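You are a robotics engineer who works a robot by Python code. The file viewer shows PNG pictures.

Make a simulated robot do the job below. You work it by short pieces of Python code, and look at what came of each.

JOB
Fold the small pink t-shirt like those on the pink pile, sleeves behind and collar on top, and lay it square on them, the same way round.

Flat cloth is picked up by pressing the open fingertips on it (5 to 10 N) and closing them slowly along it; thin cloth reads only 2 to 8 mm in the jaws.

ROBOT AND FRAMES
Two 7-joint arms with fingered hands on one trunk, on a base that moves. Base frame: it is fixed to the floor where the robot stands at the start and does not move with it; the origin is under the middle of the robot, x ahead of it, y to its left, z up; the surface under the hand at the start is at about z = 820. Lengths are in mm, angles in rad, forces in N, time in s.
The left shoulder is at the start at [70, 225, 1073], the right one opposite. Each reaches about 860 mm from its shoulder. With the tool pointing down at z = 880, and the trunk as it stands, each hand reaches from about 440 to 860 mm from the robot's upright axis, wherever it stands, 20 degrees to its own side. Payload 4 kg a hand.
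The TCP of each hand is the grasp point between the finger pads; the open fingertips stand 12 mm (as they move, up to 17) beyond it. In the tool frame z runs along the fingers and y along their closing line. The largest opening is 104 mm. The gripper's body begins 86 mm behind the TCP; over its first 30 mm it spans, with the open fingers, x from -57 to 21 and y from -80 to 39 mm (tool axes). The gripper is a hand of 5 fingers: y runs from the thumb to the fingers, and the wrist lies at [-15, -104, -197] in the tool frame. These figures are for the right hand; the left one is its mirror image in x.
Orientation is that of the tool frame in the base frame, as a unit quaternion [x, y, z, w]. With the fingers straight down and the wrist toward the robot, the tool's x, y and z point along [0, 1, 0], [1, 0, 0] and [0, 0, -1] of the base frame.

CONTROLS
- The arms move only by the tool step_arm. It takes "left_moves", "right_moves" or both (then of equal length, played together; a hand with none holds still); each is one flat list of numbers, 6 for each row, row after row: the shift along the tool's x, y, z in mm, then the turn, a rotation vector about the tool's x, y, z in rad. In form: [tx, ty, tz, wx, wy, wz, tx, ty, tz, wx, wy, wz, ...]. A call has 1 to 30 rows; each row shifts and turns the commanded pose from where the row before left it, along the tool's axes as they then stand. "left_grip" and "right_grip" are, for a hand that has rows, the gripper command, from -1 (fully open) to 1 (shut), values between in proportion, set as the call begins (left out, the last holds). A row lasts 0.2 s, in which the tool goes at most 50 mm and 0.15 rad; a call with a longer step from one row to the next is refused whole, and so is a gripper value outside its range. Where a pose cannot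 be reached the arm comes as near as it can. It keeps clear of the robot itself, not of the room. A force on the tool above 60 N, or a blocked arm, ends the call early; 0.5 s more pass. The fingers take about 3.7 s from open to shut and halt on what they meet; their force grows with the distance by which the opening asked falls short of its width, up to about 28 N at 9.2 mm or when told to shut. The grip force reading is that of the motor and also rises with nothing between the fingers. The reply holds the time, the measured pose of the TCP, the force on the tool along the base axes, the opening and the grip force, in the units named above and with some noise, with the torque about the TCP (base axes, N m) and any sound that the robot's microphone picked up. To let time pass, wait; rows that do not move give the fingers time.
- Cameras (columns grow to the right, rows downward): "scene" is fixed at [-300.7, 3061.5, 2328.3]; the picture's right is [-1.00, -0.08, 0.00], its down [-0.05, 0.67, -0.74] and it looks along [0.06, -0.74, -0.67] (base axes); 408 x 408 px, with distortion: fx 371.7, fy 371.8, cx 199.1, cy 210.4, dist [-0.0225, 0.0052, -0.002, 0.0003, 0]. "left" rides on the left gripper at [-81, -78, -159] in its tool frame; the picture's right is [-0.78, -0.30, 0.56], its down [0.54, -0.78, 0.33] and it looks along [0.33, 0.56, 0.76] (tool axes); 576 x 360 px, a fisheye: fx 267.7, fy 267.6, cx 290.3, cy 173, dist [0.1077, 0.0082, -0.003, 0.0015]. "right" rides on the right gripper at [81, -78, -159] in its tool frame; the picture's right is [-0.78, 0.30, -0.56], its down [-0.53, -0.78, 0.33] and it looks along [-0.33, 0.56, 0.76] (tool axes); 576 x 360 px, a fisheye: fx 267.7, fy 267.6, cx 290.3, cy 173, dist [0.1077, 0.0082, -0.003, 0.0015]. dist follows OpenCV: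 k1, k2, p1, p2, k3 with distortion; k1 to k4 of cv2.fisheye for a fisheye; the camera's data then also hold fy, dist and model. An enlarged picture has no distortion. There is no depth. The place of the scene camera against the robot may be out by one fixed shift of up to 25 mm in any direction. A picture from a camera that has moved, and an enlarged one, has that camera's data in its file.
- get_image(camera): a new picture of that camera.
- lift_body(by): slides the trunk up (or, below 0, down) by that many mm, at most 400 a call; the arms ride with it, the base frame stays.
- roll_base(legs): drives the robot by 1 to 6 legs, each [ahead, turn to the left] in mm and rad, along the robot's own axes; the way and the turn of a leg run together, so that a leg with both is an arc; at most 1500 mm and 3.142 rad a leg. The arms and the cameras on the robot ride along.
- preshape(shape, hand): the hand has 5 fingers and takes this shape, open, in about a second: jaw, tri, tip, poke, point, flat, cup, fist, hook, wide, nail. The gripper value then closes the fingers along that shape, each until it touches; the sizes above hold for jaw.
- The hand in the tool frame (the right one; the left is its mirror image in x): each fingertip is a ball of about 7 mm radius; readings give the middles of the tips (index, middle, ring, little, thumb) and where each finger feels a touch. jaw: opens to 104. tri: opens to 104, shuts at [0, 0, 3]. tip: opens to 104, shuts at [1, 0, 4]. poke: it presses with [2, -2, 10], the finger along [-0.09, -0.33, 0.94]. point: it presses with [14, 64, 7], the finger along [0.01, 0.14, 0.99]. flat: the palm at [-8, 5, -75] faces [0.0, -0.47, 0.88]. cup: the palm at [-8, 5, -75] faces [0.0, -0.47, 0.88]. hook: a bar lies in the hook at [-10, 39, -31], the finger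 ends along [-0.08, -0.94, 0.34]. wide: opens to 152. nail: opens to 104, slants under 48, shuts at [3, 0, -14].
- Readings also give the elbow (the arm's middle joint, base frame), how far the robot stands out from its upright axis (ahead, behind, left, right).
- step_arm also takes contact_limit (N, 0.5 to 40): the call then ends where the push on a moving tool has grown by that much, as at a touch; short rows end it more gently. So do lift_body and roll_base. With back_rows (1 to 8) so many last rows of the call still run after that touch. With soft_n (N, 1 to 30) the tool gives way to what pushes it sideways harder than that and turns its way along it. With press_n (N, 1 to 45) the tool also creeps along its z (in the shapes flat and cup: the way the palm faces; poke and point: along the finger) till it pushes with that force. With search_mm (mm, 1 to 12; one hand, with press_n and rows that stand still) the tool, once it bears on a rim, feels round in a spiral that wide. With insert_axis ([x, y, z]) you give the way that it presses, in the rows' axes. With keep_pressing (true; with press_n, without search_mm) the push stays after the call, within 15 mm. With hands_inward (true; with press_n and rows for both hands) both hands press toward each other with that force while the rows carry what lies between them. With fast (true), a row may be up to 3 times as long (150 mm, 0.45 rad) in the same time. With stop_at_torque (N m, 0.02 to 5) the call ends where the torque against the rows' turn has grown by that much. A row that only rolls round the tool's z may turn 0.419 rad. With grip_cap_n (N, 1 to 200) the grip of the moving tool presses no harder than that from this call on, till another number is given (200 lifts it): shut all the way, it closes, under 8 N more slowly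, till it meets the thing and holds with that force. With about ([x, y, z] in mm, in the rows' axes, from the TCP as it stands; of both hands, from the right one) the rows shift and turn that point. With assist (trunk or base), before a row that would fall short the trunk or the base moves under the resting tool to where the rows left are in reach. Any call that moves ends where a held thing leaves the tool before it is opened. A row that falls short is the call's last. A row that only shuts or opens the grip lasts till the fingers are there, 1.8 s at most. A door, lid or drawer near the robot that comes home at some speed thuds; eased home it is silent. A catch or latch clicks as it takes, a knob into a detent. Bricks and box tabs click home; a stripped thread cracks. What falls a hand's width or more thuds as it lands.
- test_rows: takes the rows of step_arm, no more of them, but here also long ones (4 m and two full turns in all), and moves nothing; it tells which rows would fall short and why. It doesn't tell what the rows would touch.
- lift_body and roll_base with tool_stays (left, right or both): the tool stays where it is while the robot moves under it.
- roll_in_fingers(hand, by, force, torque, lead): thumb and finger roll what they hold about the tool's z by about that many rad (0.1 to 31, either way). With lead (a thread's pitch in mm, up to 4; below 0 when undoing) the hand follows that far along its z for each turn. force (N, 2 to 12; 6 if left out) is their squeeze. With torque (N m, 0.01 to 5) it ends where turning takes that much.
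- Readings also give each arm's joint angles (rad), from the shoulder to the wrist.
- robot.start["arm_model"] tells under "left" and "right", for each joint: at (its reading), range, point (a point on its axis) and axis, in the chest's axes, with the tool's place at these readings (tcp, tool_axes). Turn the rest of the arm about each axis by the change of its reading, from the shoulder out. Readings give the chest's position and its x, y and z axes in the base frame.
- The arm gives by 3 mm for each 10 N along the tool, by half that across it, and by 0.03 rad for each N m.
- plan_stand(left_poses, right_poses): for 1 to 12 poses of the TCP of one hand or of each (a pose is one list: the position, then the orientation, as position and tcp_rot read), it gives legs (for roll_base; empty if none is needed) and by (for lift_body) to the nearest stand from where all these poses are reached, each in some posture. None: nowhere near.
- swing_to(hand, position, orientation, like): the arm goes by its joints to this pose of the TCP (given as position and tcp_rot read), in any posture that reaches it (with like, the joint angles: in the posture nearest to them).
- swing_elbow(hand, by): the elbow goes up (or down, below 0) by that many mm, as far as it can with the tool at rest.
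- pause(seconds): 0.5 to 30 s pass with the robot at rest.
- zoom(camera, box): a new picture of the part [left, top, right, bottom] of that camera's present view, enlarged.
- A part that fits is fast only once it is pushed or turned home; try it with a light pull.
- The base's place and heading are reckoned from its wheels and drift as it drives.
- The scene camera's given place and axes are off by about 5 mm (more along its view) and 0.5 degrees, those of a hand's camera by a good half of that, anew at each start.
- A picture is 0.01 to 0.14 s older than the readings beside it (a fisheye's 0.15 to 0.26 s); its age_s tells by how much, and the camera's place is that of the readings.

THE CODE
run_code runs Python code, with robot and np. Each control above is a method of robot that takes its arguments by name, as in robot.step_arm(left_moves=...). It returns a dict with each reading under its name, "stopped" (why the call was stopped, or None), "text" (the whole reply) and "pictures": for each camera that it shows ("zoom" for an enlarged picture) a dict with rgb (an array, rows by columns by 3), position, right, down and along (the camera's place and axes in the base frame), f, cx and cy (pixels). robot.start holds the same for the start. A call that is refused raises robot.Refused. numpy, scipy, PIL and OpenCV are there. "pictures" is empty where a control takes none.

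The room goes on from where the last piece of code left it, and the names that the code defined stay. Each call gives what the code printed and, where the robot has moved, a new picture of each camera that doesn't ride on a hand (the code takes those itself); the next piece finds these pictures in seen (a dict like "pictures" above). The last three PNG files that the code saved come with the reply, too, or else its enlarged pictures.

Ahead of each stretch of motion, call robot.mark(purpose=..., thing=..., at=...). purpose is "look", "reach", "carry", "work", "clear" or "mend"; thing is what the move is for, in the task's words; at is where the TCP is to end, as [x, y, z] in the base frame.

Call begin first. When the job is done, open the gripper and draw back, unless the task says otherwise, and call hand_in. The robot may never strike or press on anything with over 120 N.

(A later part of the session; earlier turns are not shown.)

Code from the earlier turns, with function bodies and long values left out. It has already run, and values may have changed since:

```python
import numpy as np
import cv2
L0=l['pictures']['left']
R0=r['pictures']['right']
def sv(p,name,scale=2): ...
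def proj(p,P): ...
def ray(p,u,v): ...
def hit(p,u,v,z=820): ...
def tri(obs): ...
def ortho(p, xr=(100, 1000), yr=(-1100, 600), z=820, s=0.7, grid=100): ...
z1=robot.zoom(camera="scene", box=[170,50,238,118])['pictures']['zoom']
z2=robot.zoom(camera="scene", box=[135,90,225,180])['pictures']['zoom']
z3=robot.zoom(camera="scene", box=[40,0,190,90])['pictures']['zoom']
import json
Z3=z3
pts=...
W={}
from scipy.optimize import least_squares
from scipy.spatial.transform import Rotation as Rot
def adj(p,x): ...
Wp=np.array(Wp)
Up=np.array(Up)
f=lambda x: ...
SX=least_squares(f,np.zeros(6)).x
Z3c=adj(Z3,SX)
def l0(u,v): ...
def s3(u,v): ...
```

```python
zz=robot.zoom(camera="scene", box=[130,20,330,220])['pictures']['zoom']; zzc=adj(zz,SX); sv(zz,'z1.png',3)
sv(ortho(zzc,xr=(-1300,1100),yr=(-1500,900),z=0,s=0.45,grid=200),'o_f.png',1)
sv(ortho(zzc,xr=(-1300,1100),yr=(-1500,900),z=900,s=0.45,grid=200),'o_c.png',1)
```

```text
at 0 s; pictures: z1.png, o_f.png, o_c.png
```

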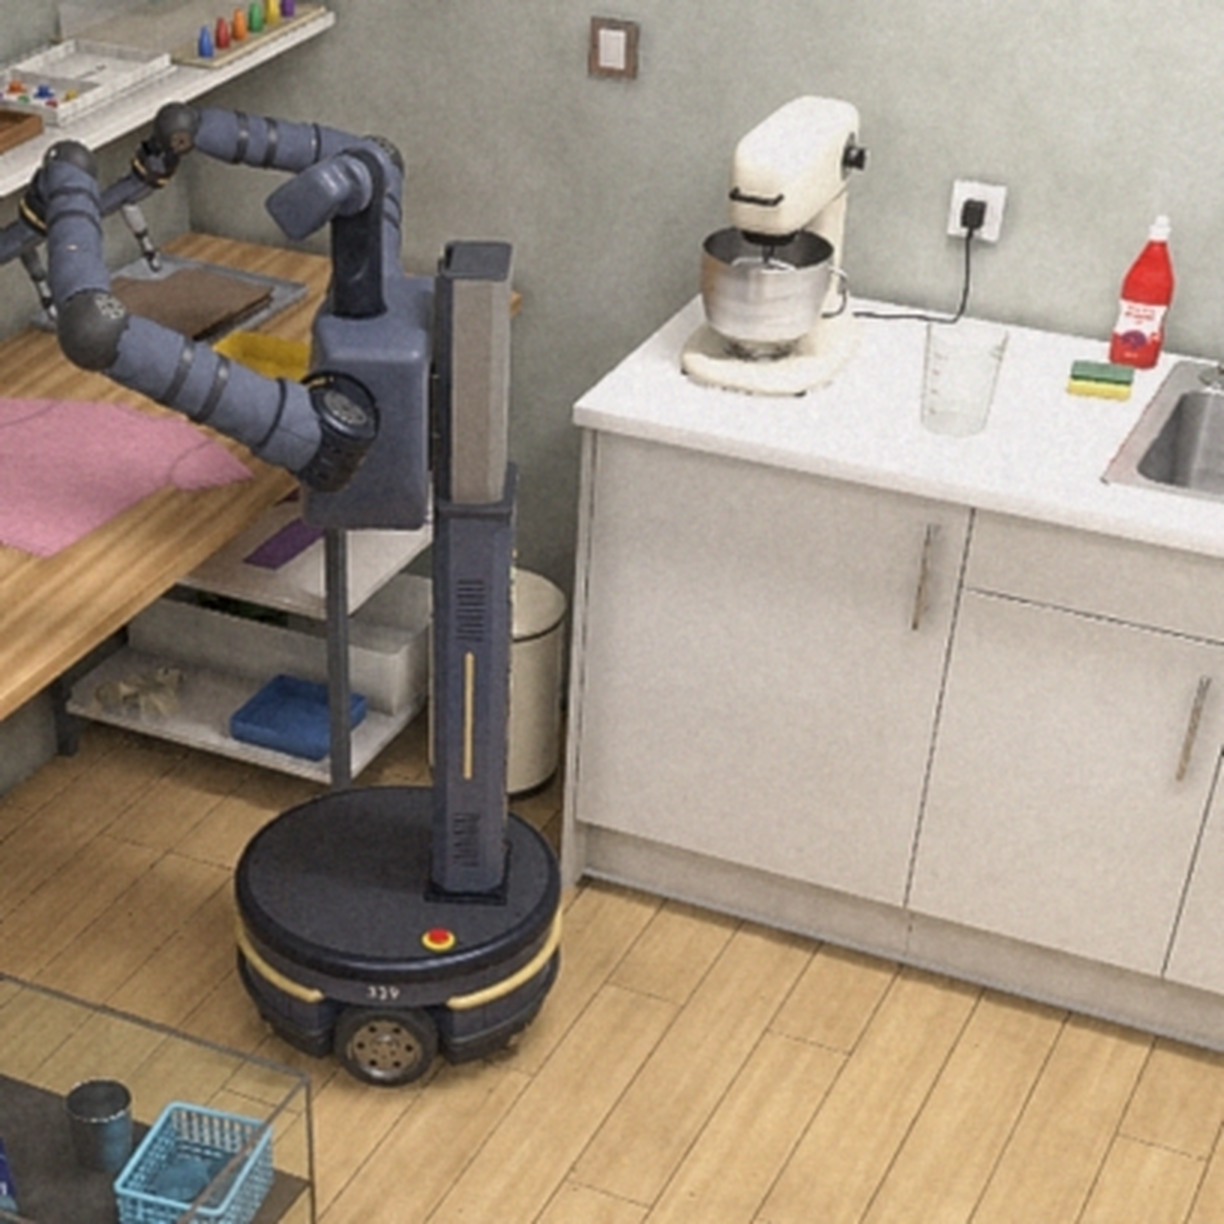

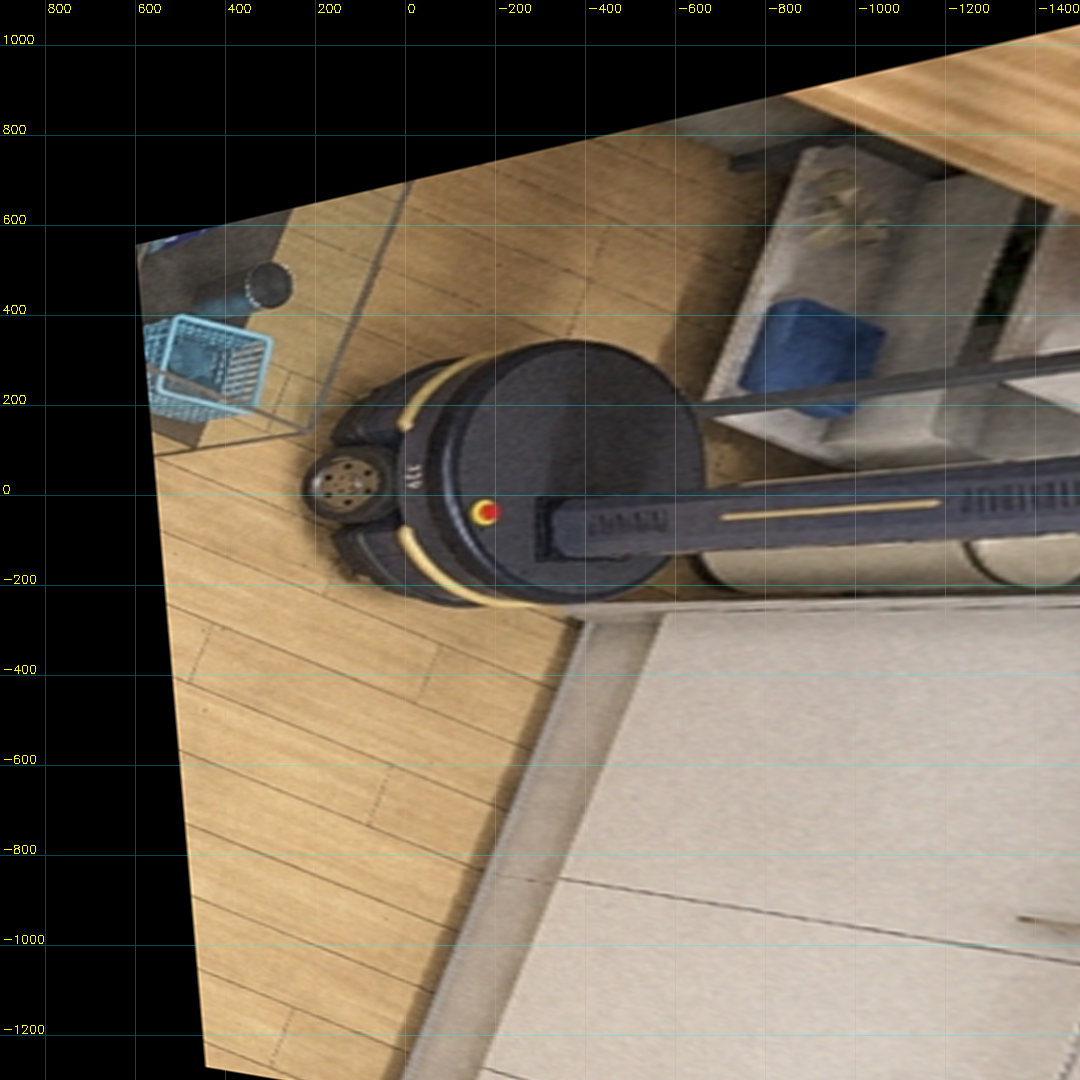

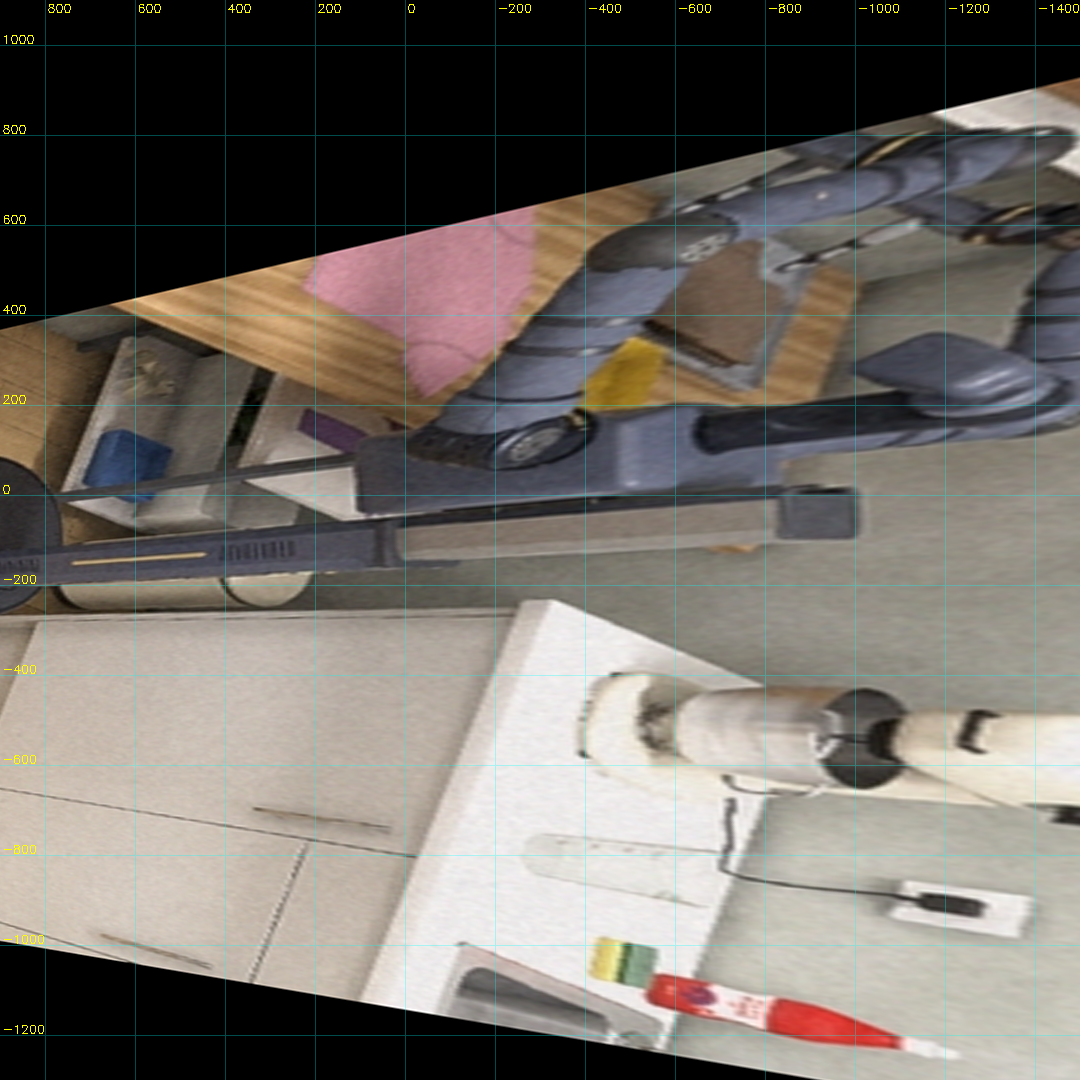

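```python
TH=np.radians(-22.2)
RT=Rot.from_euler('z',TH).as_matrix()      # table frame (u away, v left) -> base
def T2B(p): return RT@np.asarray(p,float)
def B2T(p): return RT.T@np.asarray(p,float)
R_DOWN=np.array([[0,1,0],[1,0,0],[0,0,-1.]]).T
def ori(yaw=0,pitch=0,roll=0):
    # degrees, table frame; pitch>0: fingers lean toward tool +y ; roll about tool y
    return RT@Rot.from_euler('z',yaw,degrees=True).as_matrix()@R_DOWN@Rot.from_euler('x',-pitch,degrees=True).as_matrix()@Rot.from_euler('y',roll,degrees=True).as_matrix()
ST=dict(robot.start)
def upd(r):
    for k,v in r.items():
        if k!='pictures': ST[k]=v
    return r
def pose(h): return np.array(ST[h+'_position'],float),Rot.from_quat(ST[h+'_tcp_rot']).as_matrix()
def show(r=None):
    if r is not None and r.get('stopped'): print('STOPPED:',r['stopped'])
    for h in('left','right'):
        p,R=pose(h)
        print(h,'T',B2T(p).round(1),'z',(RT.T@R[:,2]).round(2),'y',(RT.T@R[:,1]).round(2),'F',B2T(ST[h+'_wrist_force']).round(1),'w',ST[h+'_gripper_width'],'gf',ST[h+'_finger_force'],'elb',B2T(ST[h+'_elbow']).round())
    print('t',ST['time'],'base',ST['robot x, y, heading'],'chest',ST['chest position'])
def rows_from(P0,R0_,poses):
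    out=[];p,R=P0,R0_
    for q,Q in poses:
        out+=list(R.T@(q-p))+list(Rot.from_matrix(R.T@Q).as_rotvec()); p,R=q,Q
    return [float(x) for x in out]
def orthoT(p,ur=(200,1000),vr=(-1000,650),z=822,s=0.7,grid=100):
    q=dict(p)
    for k in('position','right','down','along'): q[k]=B2T(p[k])
    return ortho(q,xr=ur,yr=vr,z=z,s=s,grid=grid)
def cam(h): return robot.get_image(camera=h)['pictures'][h]
robot.mark(purpose="reach",thing="small pink t-shirt",at=[float(x) for x in T2B([529,4,1142])])
r=upd(robot.roll_base(legs=[[0,-0.43]])); print(r['text']); show(r)
L1=cam('left');R1=cam('right')
sv(orthoT(L1),'o_l.png',1); sv(orthoT(R1),'o_r.png',1); sv(R1,'r.png')
```

```text
time: 2.0
left_position: [482.4, -215.4, 1142.9]
left_tcp_rot: [0.841, 0.542, 0.001, 0.0]
left_wrist_force: [-0.7, -0.3, 1.1]
left_wrist_torque: [-0.05, -0.12, -0.08]
left_gripper_width: 103.6
left_finger_force: 0.0
left_shape: jaw
left_fingertips: [[-6.2, 58.2, 2.6], [11.2, 58.7, 3.3], [28.1, 60.4, 0.3], [43.4, 56.8, -18.8], [-0.1, -58.0, 1.9]]
left_joint angles: [2.098, 0.293, -1.408, 1.532, 1.45, -1.695, 1.223]
left_elbow: [440.0, 131.0, 1237.0]
right_position: [251.5, -578.5, 1060.5]
right_tcp_rot: [0.841, 0.542, 0.0, 0.001]
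right_wrist_force: [0.4, 0.1, -0.9]
right_wrist_torque: [0.17, 0.11, 0.07]
right_gripper_width: 103.6
right_finger_force: 0.1
right_shape: jaw
right_fingertips: [[6.2, 58.2, 2.7], [-11.2, 59.4, 3.4], [-28.3, 59.2, 0.0], [-42.4, 57.4, -19.0], [-0.3, -59.2, 1.2]]
right_joint angles: [0.068, 1.864, 0.305, 1.894, 1.721, -1.22, 0.422]
right_elbow: [-148.0, -525.0, 1175.0]
trunk travel left (down, up): [-568.0, 372.0]
robot x, y, heading: [-0.3, -2.2, -0.425]
stands out: [600.0, 270.0, 370.0, 610.0]
chest position: [-0.3, -0.7, 1072.8]
chest axes: [[0.9105, -0.4136, 0.0001], [0.4136, 0.9105, 0.0008], [-0.0004, -0.0007, 1.0]]
left T [ 528.   -17.2 1142.9] z [ 0.  0. -1.] y [ 1.   -0.04  0.  ] F [-0.5 -0.5  1.1] w 103.6 gf 0.0 elb [ 358.  288. 1237.]
right T [ 451.4 -440.6 1060.5] z [ 0. -0. -1.] y [ 1.   -0.04  0.  ] F [ 0.3  0.2 -0.9] w 103.6 gf 0.1 elb [  61. -542. 1175.]
t 2.0 base [-0.3, -2.2, -0.425] chest [-0.3, -0.7, 1072.8]
at 2 s; pictures: scene, o_l.png, o_r.png, r.png
```

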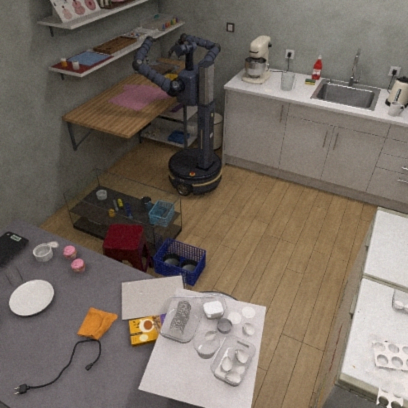

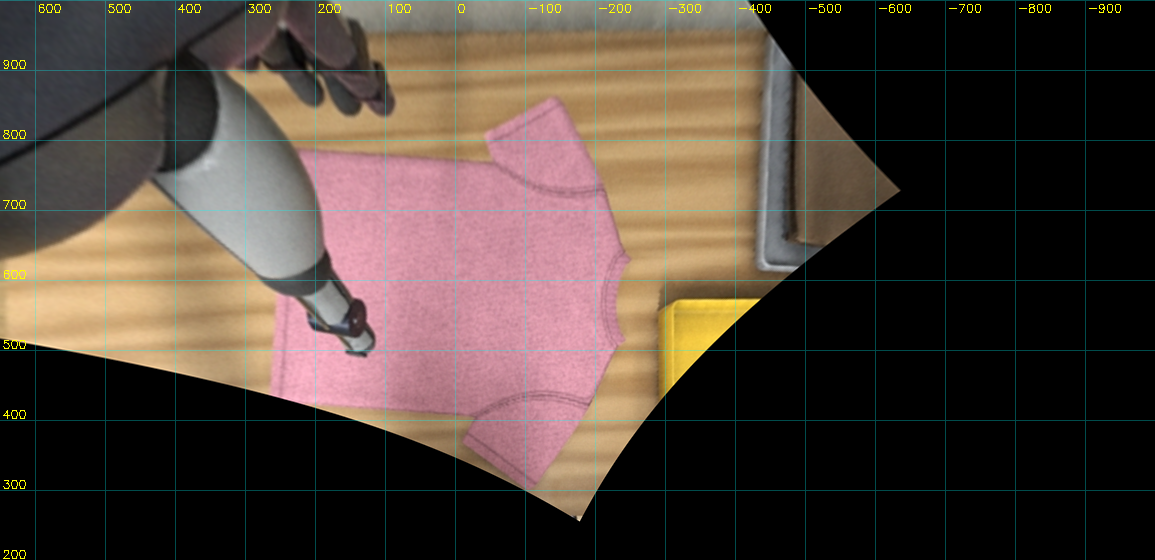

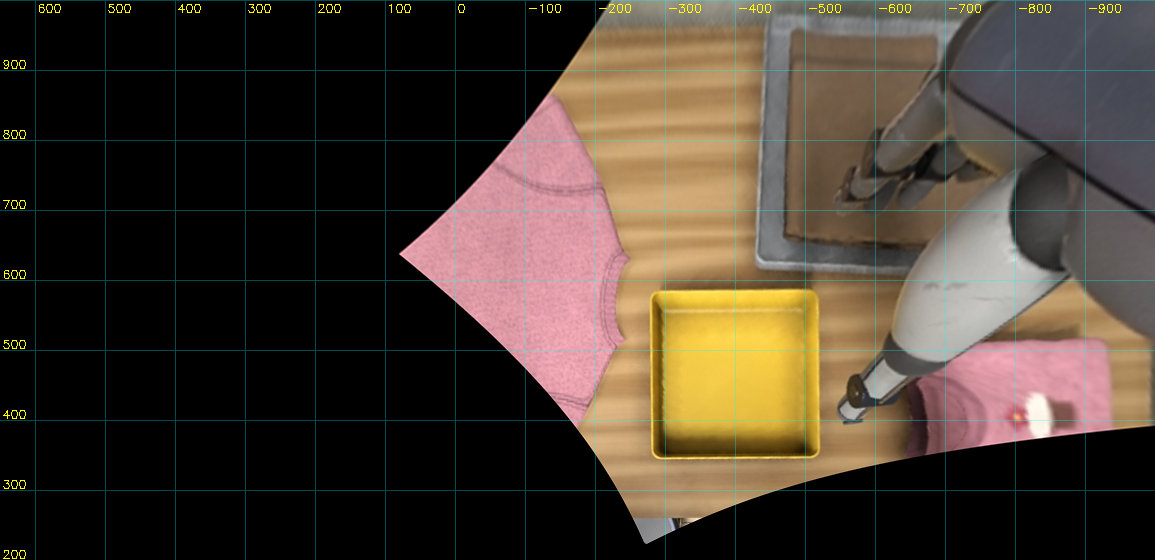

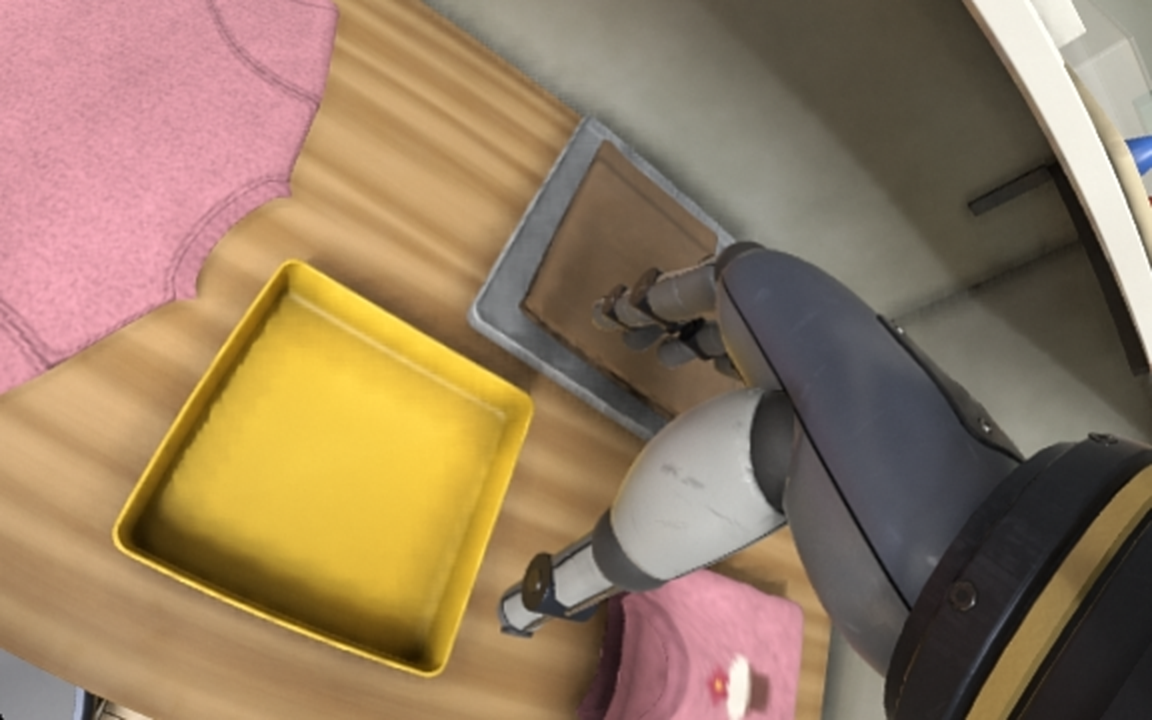

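```python
z=robot.zoom(camera="right", box=[270,240,430,360])['pictures']['zoom']; sv(z,'z1.png',2)
CAMT={'right':dict(pos=np.array([81,-78,-159.])),'left':dict(pos=np.array([-81,-78,-159.]))}
for h,c in(('right',R1),('left',L1)):
    p,R=pose(h); CAMT[h]=dict(pos=R.T@(np.array(c['position'])-p),right=R.T@c['right'],down=R.T@c['down'],along=R.T@c['along'],base=c)
def vcam(h,p,R):
    c=dict(CAMT[h]['base']); c['position']=p+R@CAMT[h]['pos']
    for k in('right','down','along'): c[k]=R@CAMT[h][k]
    return c
box=np.array([T2B(x) for x in[(500,-620,860),(500,-900,860),(280,-900,860),(280,-620,860)]])
im=R1['rgb'].copy()
for (t,yw,pt,col) in[((330,-560,1080),-75,0,(255,0,0)),((330,-560,1080),-75,25,(0,255,0)),((350,-520,1080),-90,25,(0,0,255)),((330,-560,1100),-95,15,(255,255,255))]:
    uv=proj(vcam('right',T2B(t),ori(yw,pt)),box); cv2.polylines(im,[uv.astype(np.int32)],True,col,1)
sv(im,'v.png')
```

```text
at 2 s; pictures: z1.png, v.png
```

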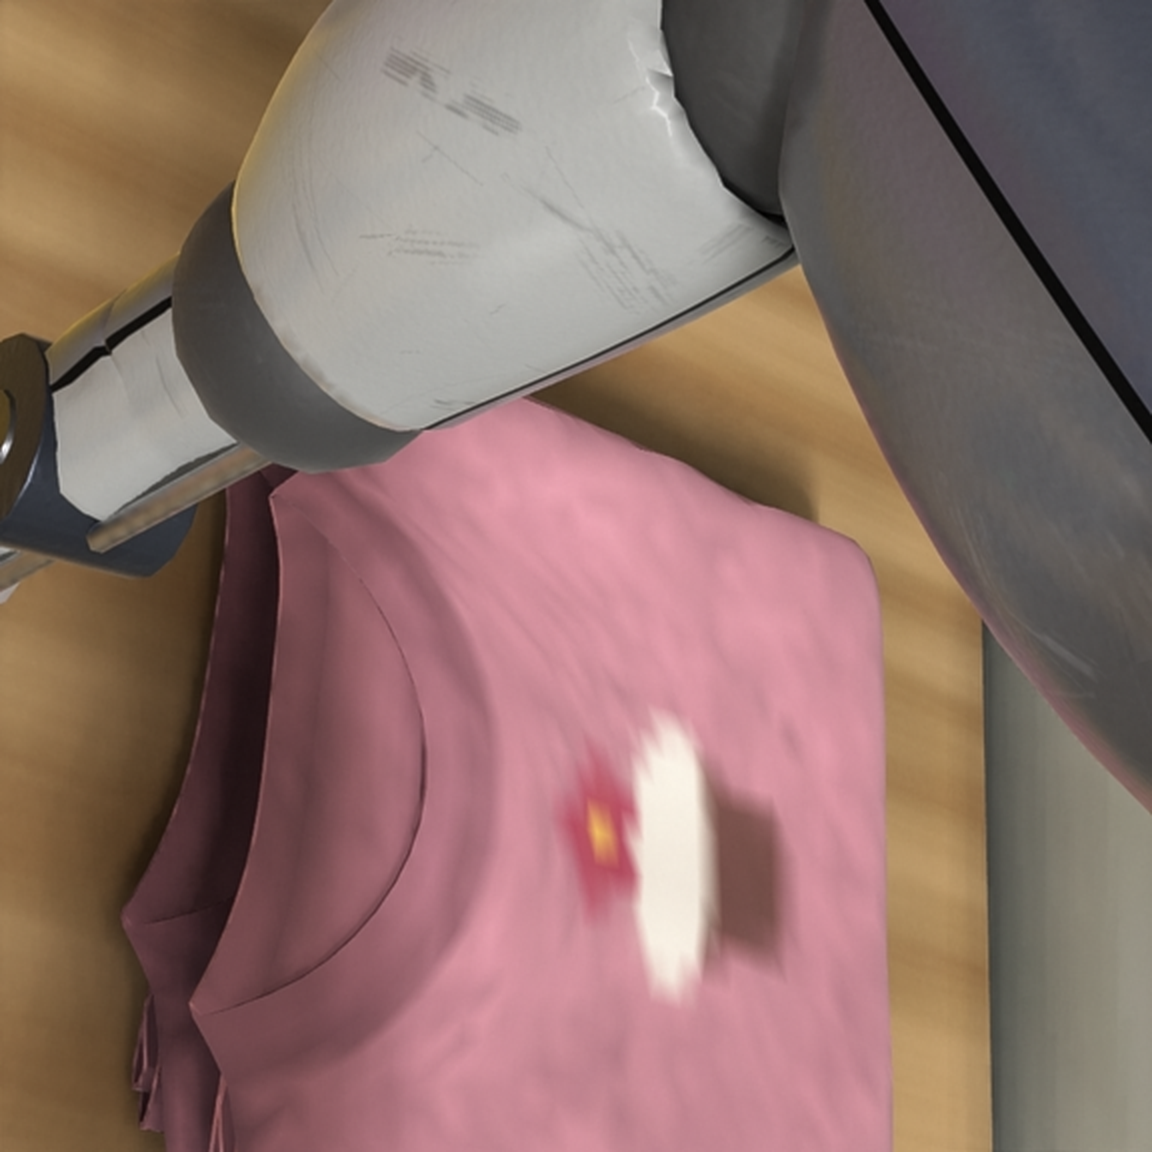

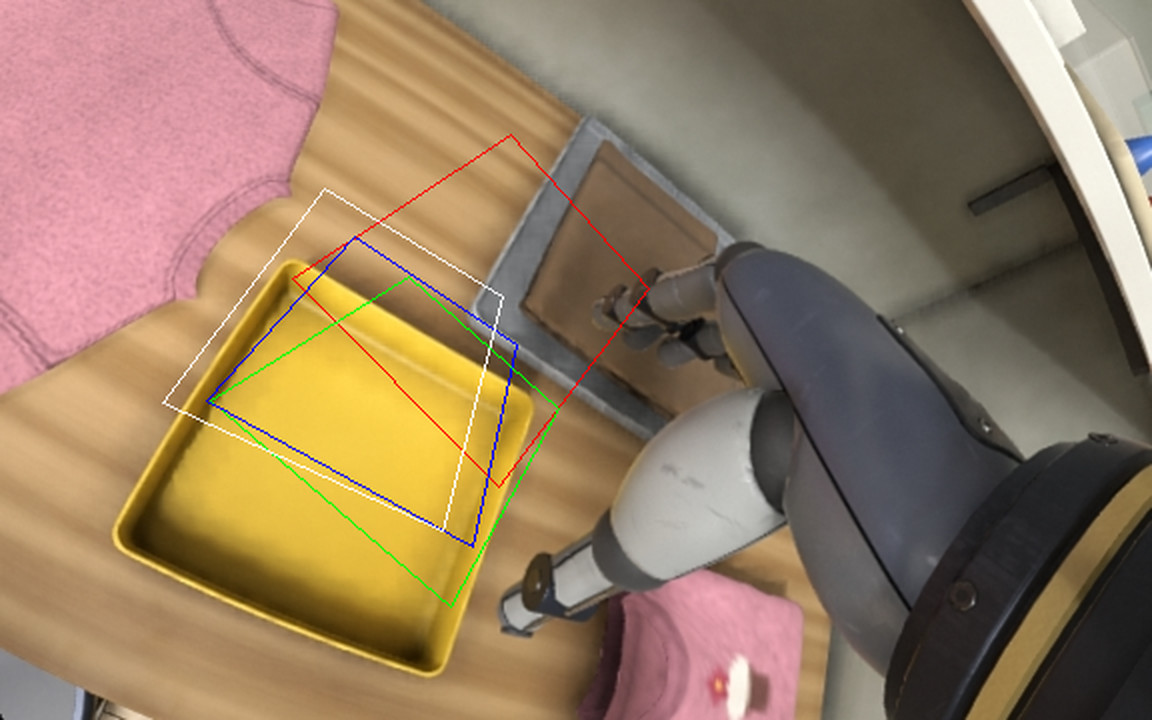

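```python
from scipy.spatial.transform import Slerp
from scipy.interpolate import CubicSpline, PchipInterpolator
def ease(n,a=0.3):
    # trapezoid speed profile, returns n fractions in (0,1]
    t=np.linspace(0,1,2001); v=np.clip(np.minimum(t/a,(1-t)/a),0,1)*0.85+0.15
    s=np.cumsum(v); s=(s-s[0])/(s[-1]-s[0]); return np.interp(np.arange(1,n+1)/n,t,s)
def curve(start,wps,m=400):
    P=np.array([start[0]]+[w[0] for w in wps]); Rs=Rot.from_matrix(np.array([start[1]]+[w[1] for w in wps]))
    d=np.linalg.norm(np.diff(P,axis=0),axis=1); a=(Rs[:-1].inv()*Rs[1:]).magnitude()
    k=np.r_[0,np.cumsum(np.maximum(np.maximum(d,a*330),1e-3))]; k/=k[-1]
    fp=PchipInterpolator(k,P); fr=Slerp(k,Rs)
    return fp,fr
def plan(wl=None,wr=None,vmax=42,wmax=0.13,n=None,start=None):
    cs={}
    for h,w in(('left',wl),('right',wr)):
        if w: cs[h]=curve((start or {}).get(h) or pose(h),w)
    N=n or 1
    while True:
        s=np.r_[0,np.clip(ease(N),0,1)]; ok=True
        for h,(fp,fr) in cs.items():
            P=fp(s);Rs=fr(s)
            if np.linalg.norm(np.diff(P,axis=0),axis=1).max()>vmax or (Rs[:-1].inv()*Rs[1:]).magnitude().max()>wmax: ok=False
        if ok: break
        N+=1
    out={}
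    for h,(fp,fr) in cs.items():
        P=fp(s);Rs=fr(s).as_matrix()
        out[h+'_moves']=rows_from(P[0],Rs[0],list(zip(P[1:],Rs[1:])))
    return out
def W_(t,yaw=0,pitch=0,roll=0): return (T2B(t),ori(yaw,pitch,roll))
def nrows(m): return len(next(iter(m.values())))//6
def go(m,**kw):
    n=nrows(m); i=0
    while i<n:
        j=min(n,i+30)
        r=upd(robot.step_arm(**{k:v[6*i:6*j] for k,v in m.items()},**kw)); i=j
        if r['stopped']: break
    show(r); return r
def mark(purpose,thing,t): robot.mark(purpose=purpose,thing=thing,at=[float(x) for x in T2B(t)])
tg=W_((300,-660,1070),-72,5)
print(proj(vcam('right',*tg),box).round())
m=plan(wr=[tg]); print(nrows(m)); print(robot.test_rows(**m)['text'])
```

```text
[[ 72. 168.]
 [214.  89.]
 [292. 175.]
 [188. 295.]]
13
every row is in reach
right fingertips at the last pose, as now bent (base frame): [[31.0, -782.0, 1072.0], [14.0, -782.0, 1071.0], [-3.0, -780.0, 1075.0], [-18.0, -776.0, 1094.0], [33.0, -665.0, 1063.0]]
at 2 s; pictures: scene
```

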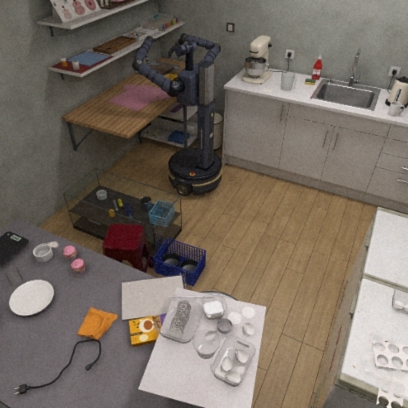

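```python
mark("look","pink pile",(300,-660,1070))
go(m)
R2=cam('right'); sv(R2,'r.png')
Z2=robot.zoom(camera="right", box=[60,70,310,320])['pictures']['zoom']; sv(Z2,'z1.png',2)
sv(orthoT(Z2,ur=(230,580),vr=(-960,-560),z=860,s=2.5,grid=50),'o_r.png',1)
```

```text
left T [ 528.1  -16.7 1143.1] z [ 0.  0. -1.] y [ 1.   -0.04  0.  ] F [-1.   1.   0.2] w 103.6 gf 0.0 elb [ 358.  288. 1237.]
right T [ 300.4 -659.9 1070.6] z [ 0.03 -0.08 -1.  ] y [ 0.31 -0.95  0.09] F [-0.4  1.  -1.4] w 103.6 gf 0.0 elb [  28. -555. 1040.]
t 5.1 base [-0.2, -2.2, -0.425] chest [-0.1, -0.2, 1072.4]
at 5 s; pictures: scene, r.png, z1.png, o_r.png
```

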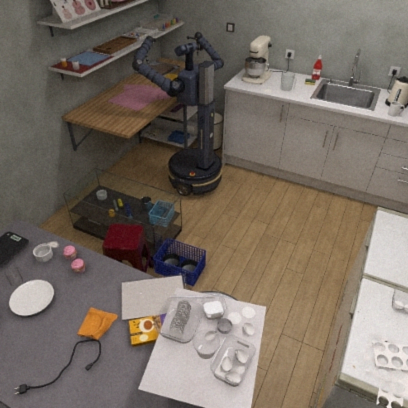

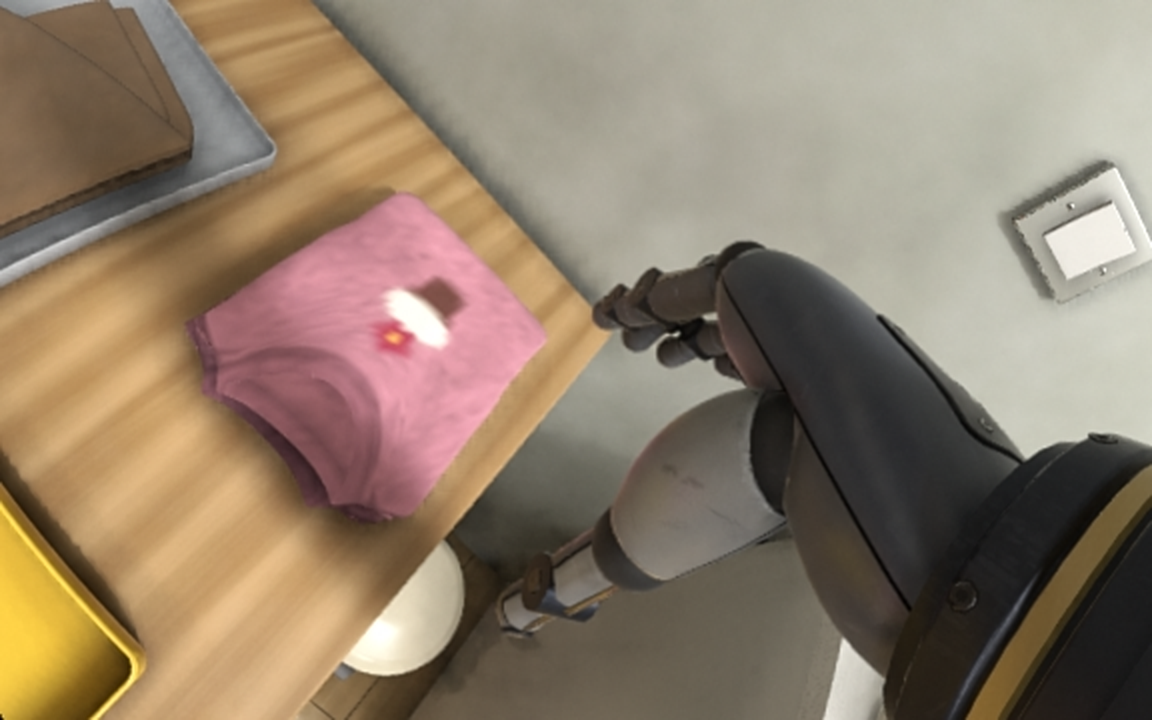

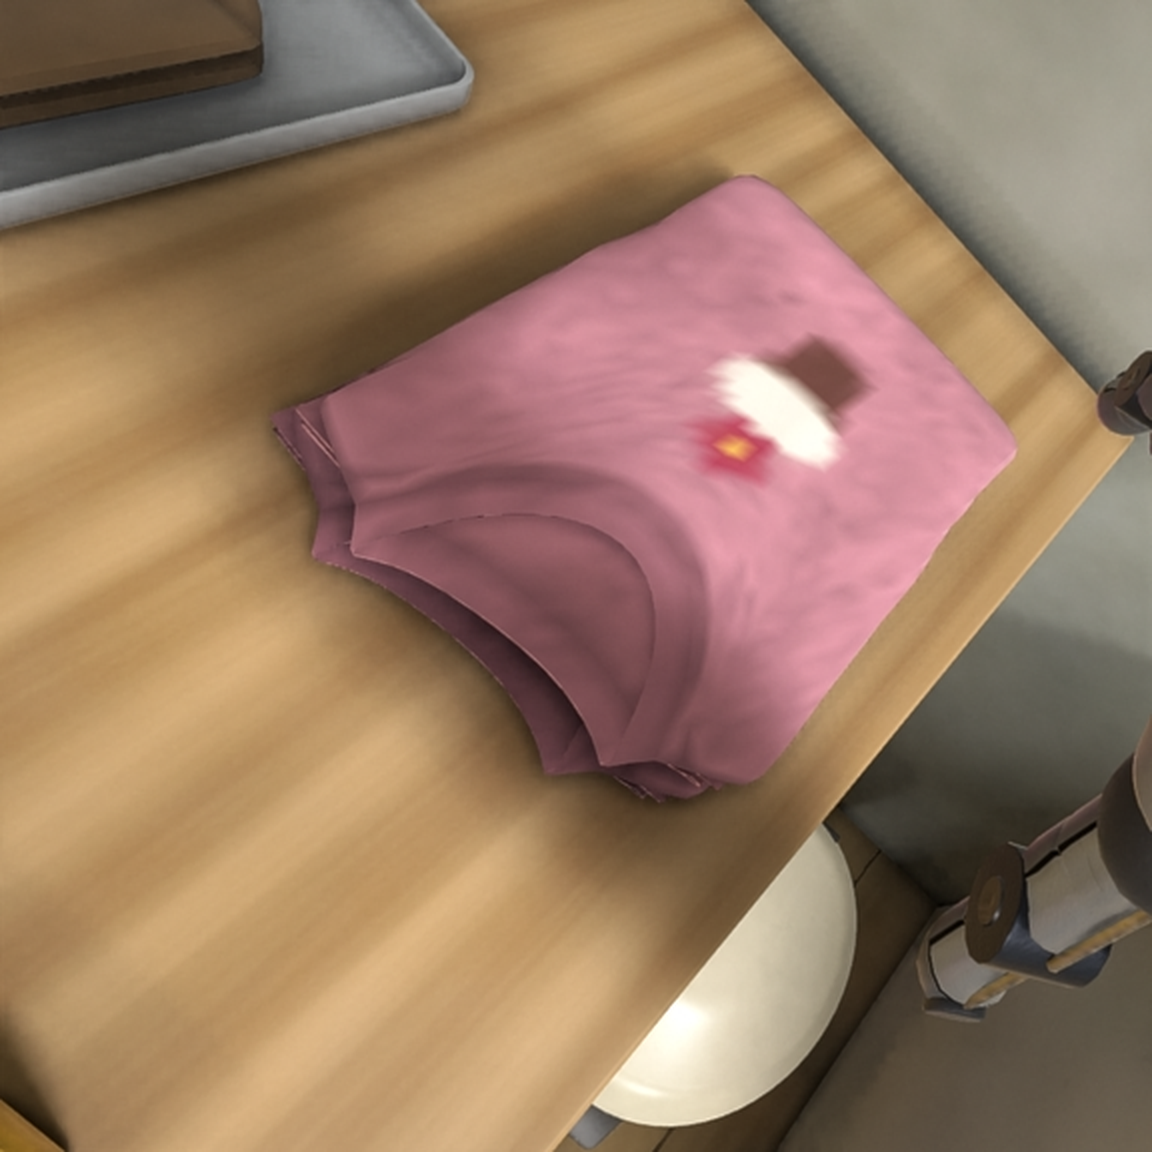

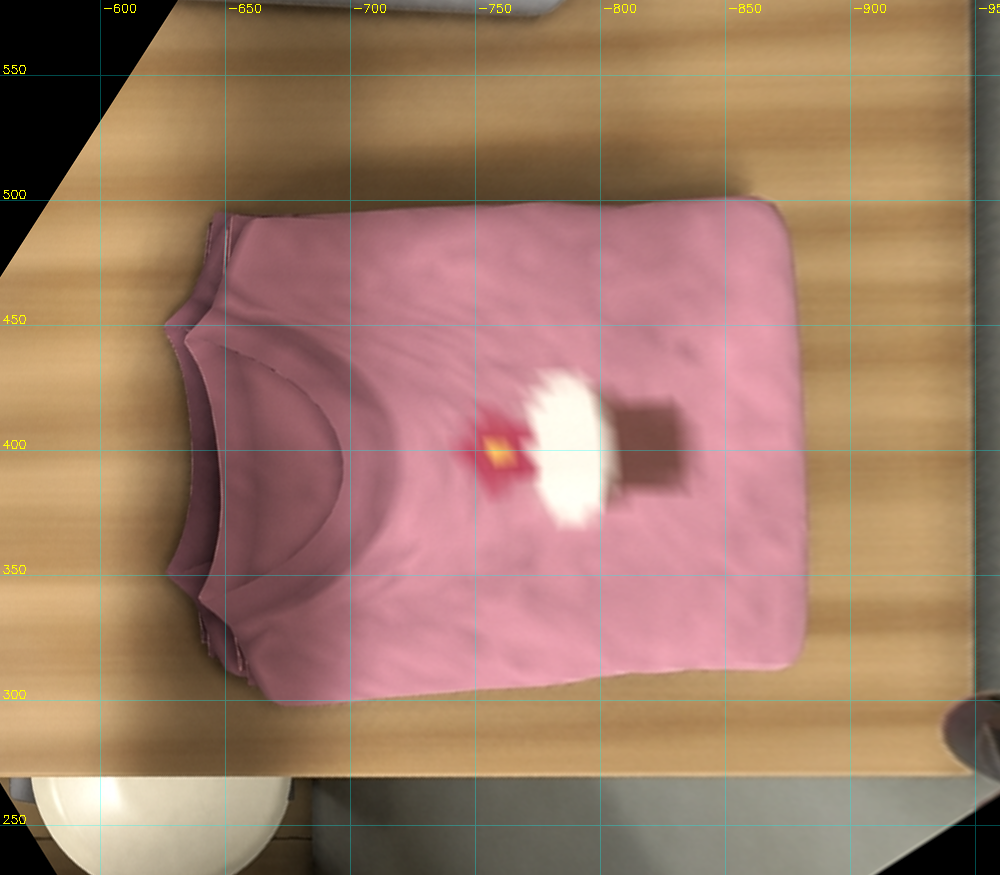

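```python
Z1=z
def a1(u,v): return (Z1,u/2-.25,v/2-.25)
def a2(u,v): return (Z2,u/2-.25,v/2-.25)
for k,(a,b) in {'yellow dot':((601,835),(734,447)),'tip near':((191,1005),(603,765)),'tip far':((272,495),(354,553)),'tip near low':((122,915),(547,772)),'pot a':((776,800),(815,335)),'pot b':((783,968),(876,387)),'corner':((862,548),(752,177))}.items():
    X,e=tri([a1(*a),a2(*b)]); print(k,B2T(X).round(1),np.round(e,1))
X,e=tri([(R1,435/2,677/2),(R2,146/2,660/2)]); print('tray corner',B2T(X).round(1),e)
X,e=tri([(R1,289/2,260/2),(R0,440/2,623/2)]); print('tray corner2',B2T(X).round(1),e)
for u,v in[(289,260),(533,400),(435,677),(113,538)]: print(B2T(hit(R1,u/2,v/2,865)).round())
ZL=robot.zoom(camera="left", box=[216,0,576,360])['pictures']['zoom']
a=orthoT(L1,ur=(270,900),vr=(-330,300),z=823,s=1.6,grid=50); b=orthoT(L0,ur=(270,900),vr=(-330,300),z=823,s=1.6,grid=50)
sv(a,'o_l.png',1); sv(b,'o_l0.png',1); sv(orthoT(R0,ur=(270,900),vr=(-330,300),z=823,s=1.6,grid=50),'o_r0.png',1)
```

```text
yellow dot [ 399.9 -757.7  862.9] [0.8 0.8]
tip near [ 341.4 -640.6  857.1] [1.2 1.2]
tip far [ 446.2 -635.6  854.8] [1. 1.]
tip near low [ 352.2 -632.2  835.9] [1. 1.]
pot a [ 422.  -832.5  858.6] [2.8 2.8]
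pot b [ 384.3 -835.5  861.4] [1.7 1.7]
corner [ 501.5 -871.3  857.2] [2.4 2.4]
tray corner [ 351.8 -499.3  865.1] [np.float64(0.8830397969719056), np.float64(0.8814683861181721)]
tray corner2 [ 555.  -288.7  865.3] [np.float64(3.017201438695979), np.float64(3.017255148163606)]
[ 558. -290.  865.]
[ 562. -498.  865.]
[ 351. -499.  865.]
[ 352. -292.  865.]
at 5 s; pictures: o_l.png, o_l0.png, o_r0.png
```

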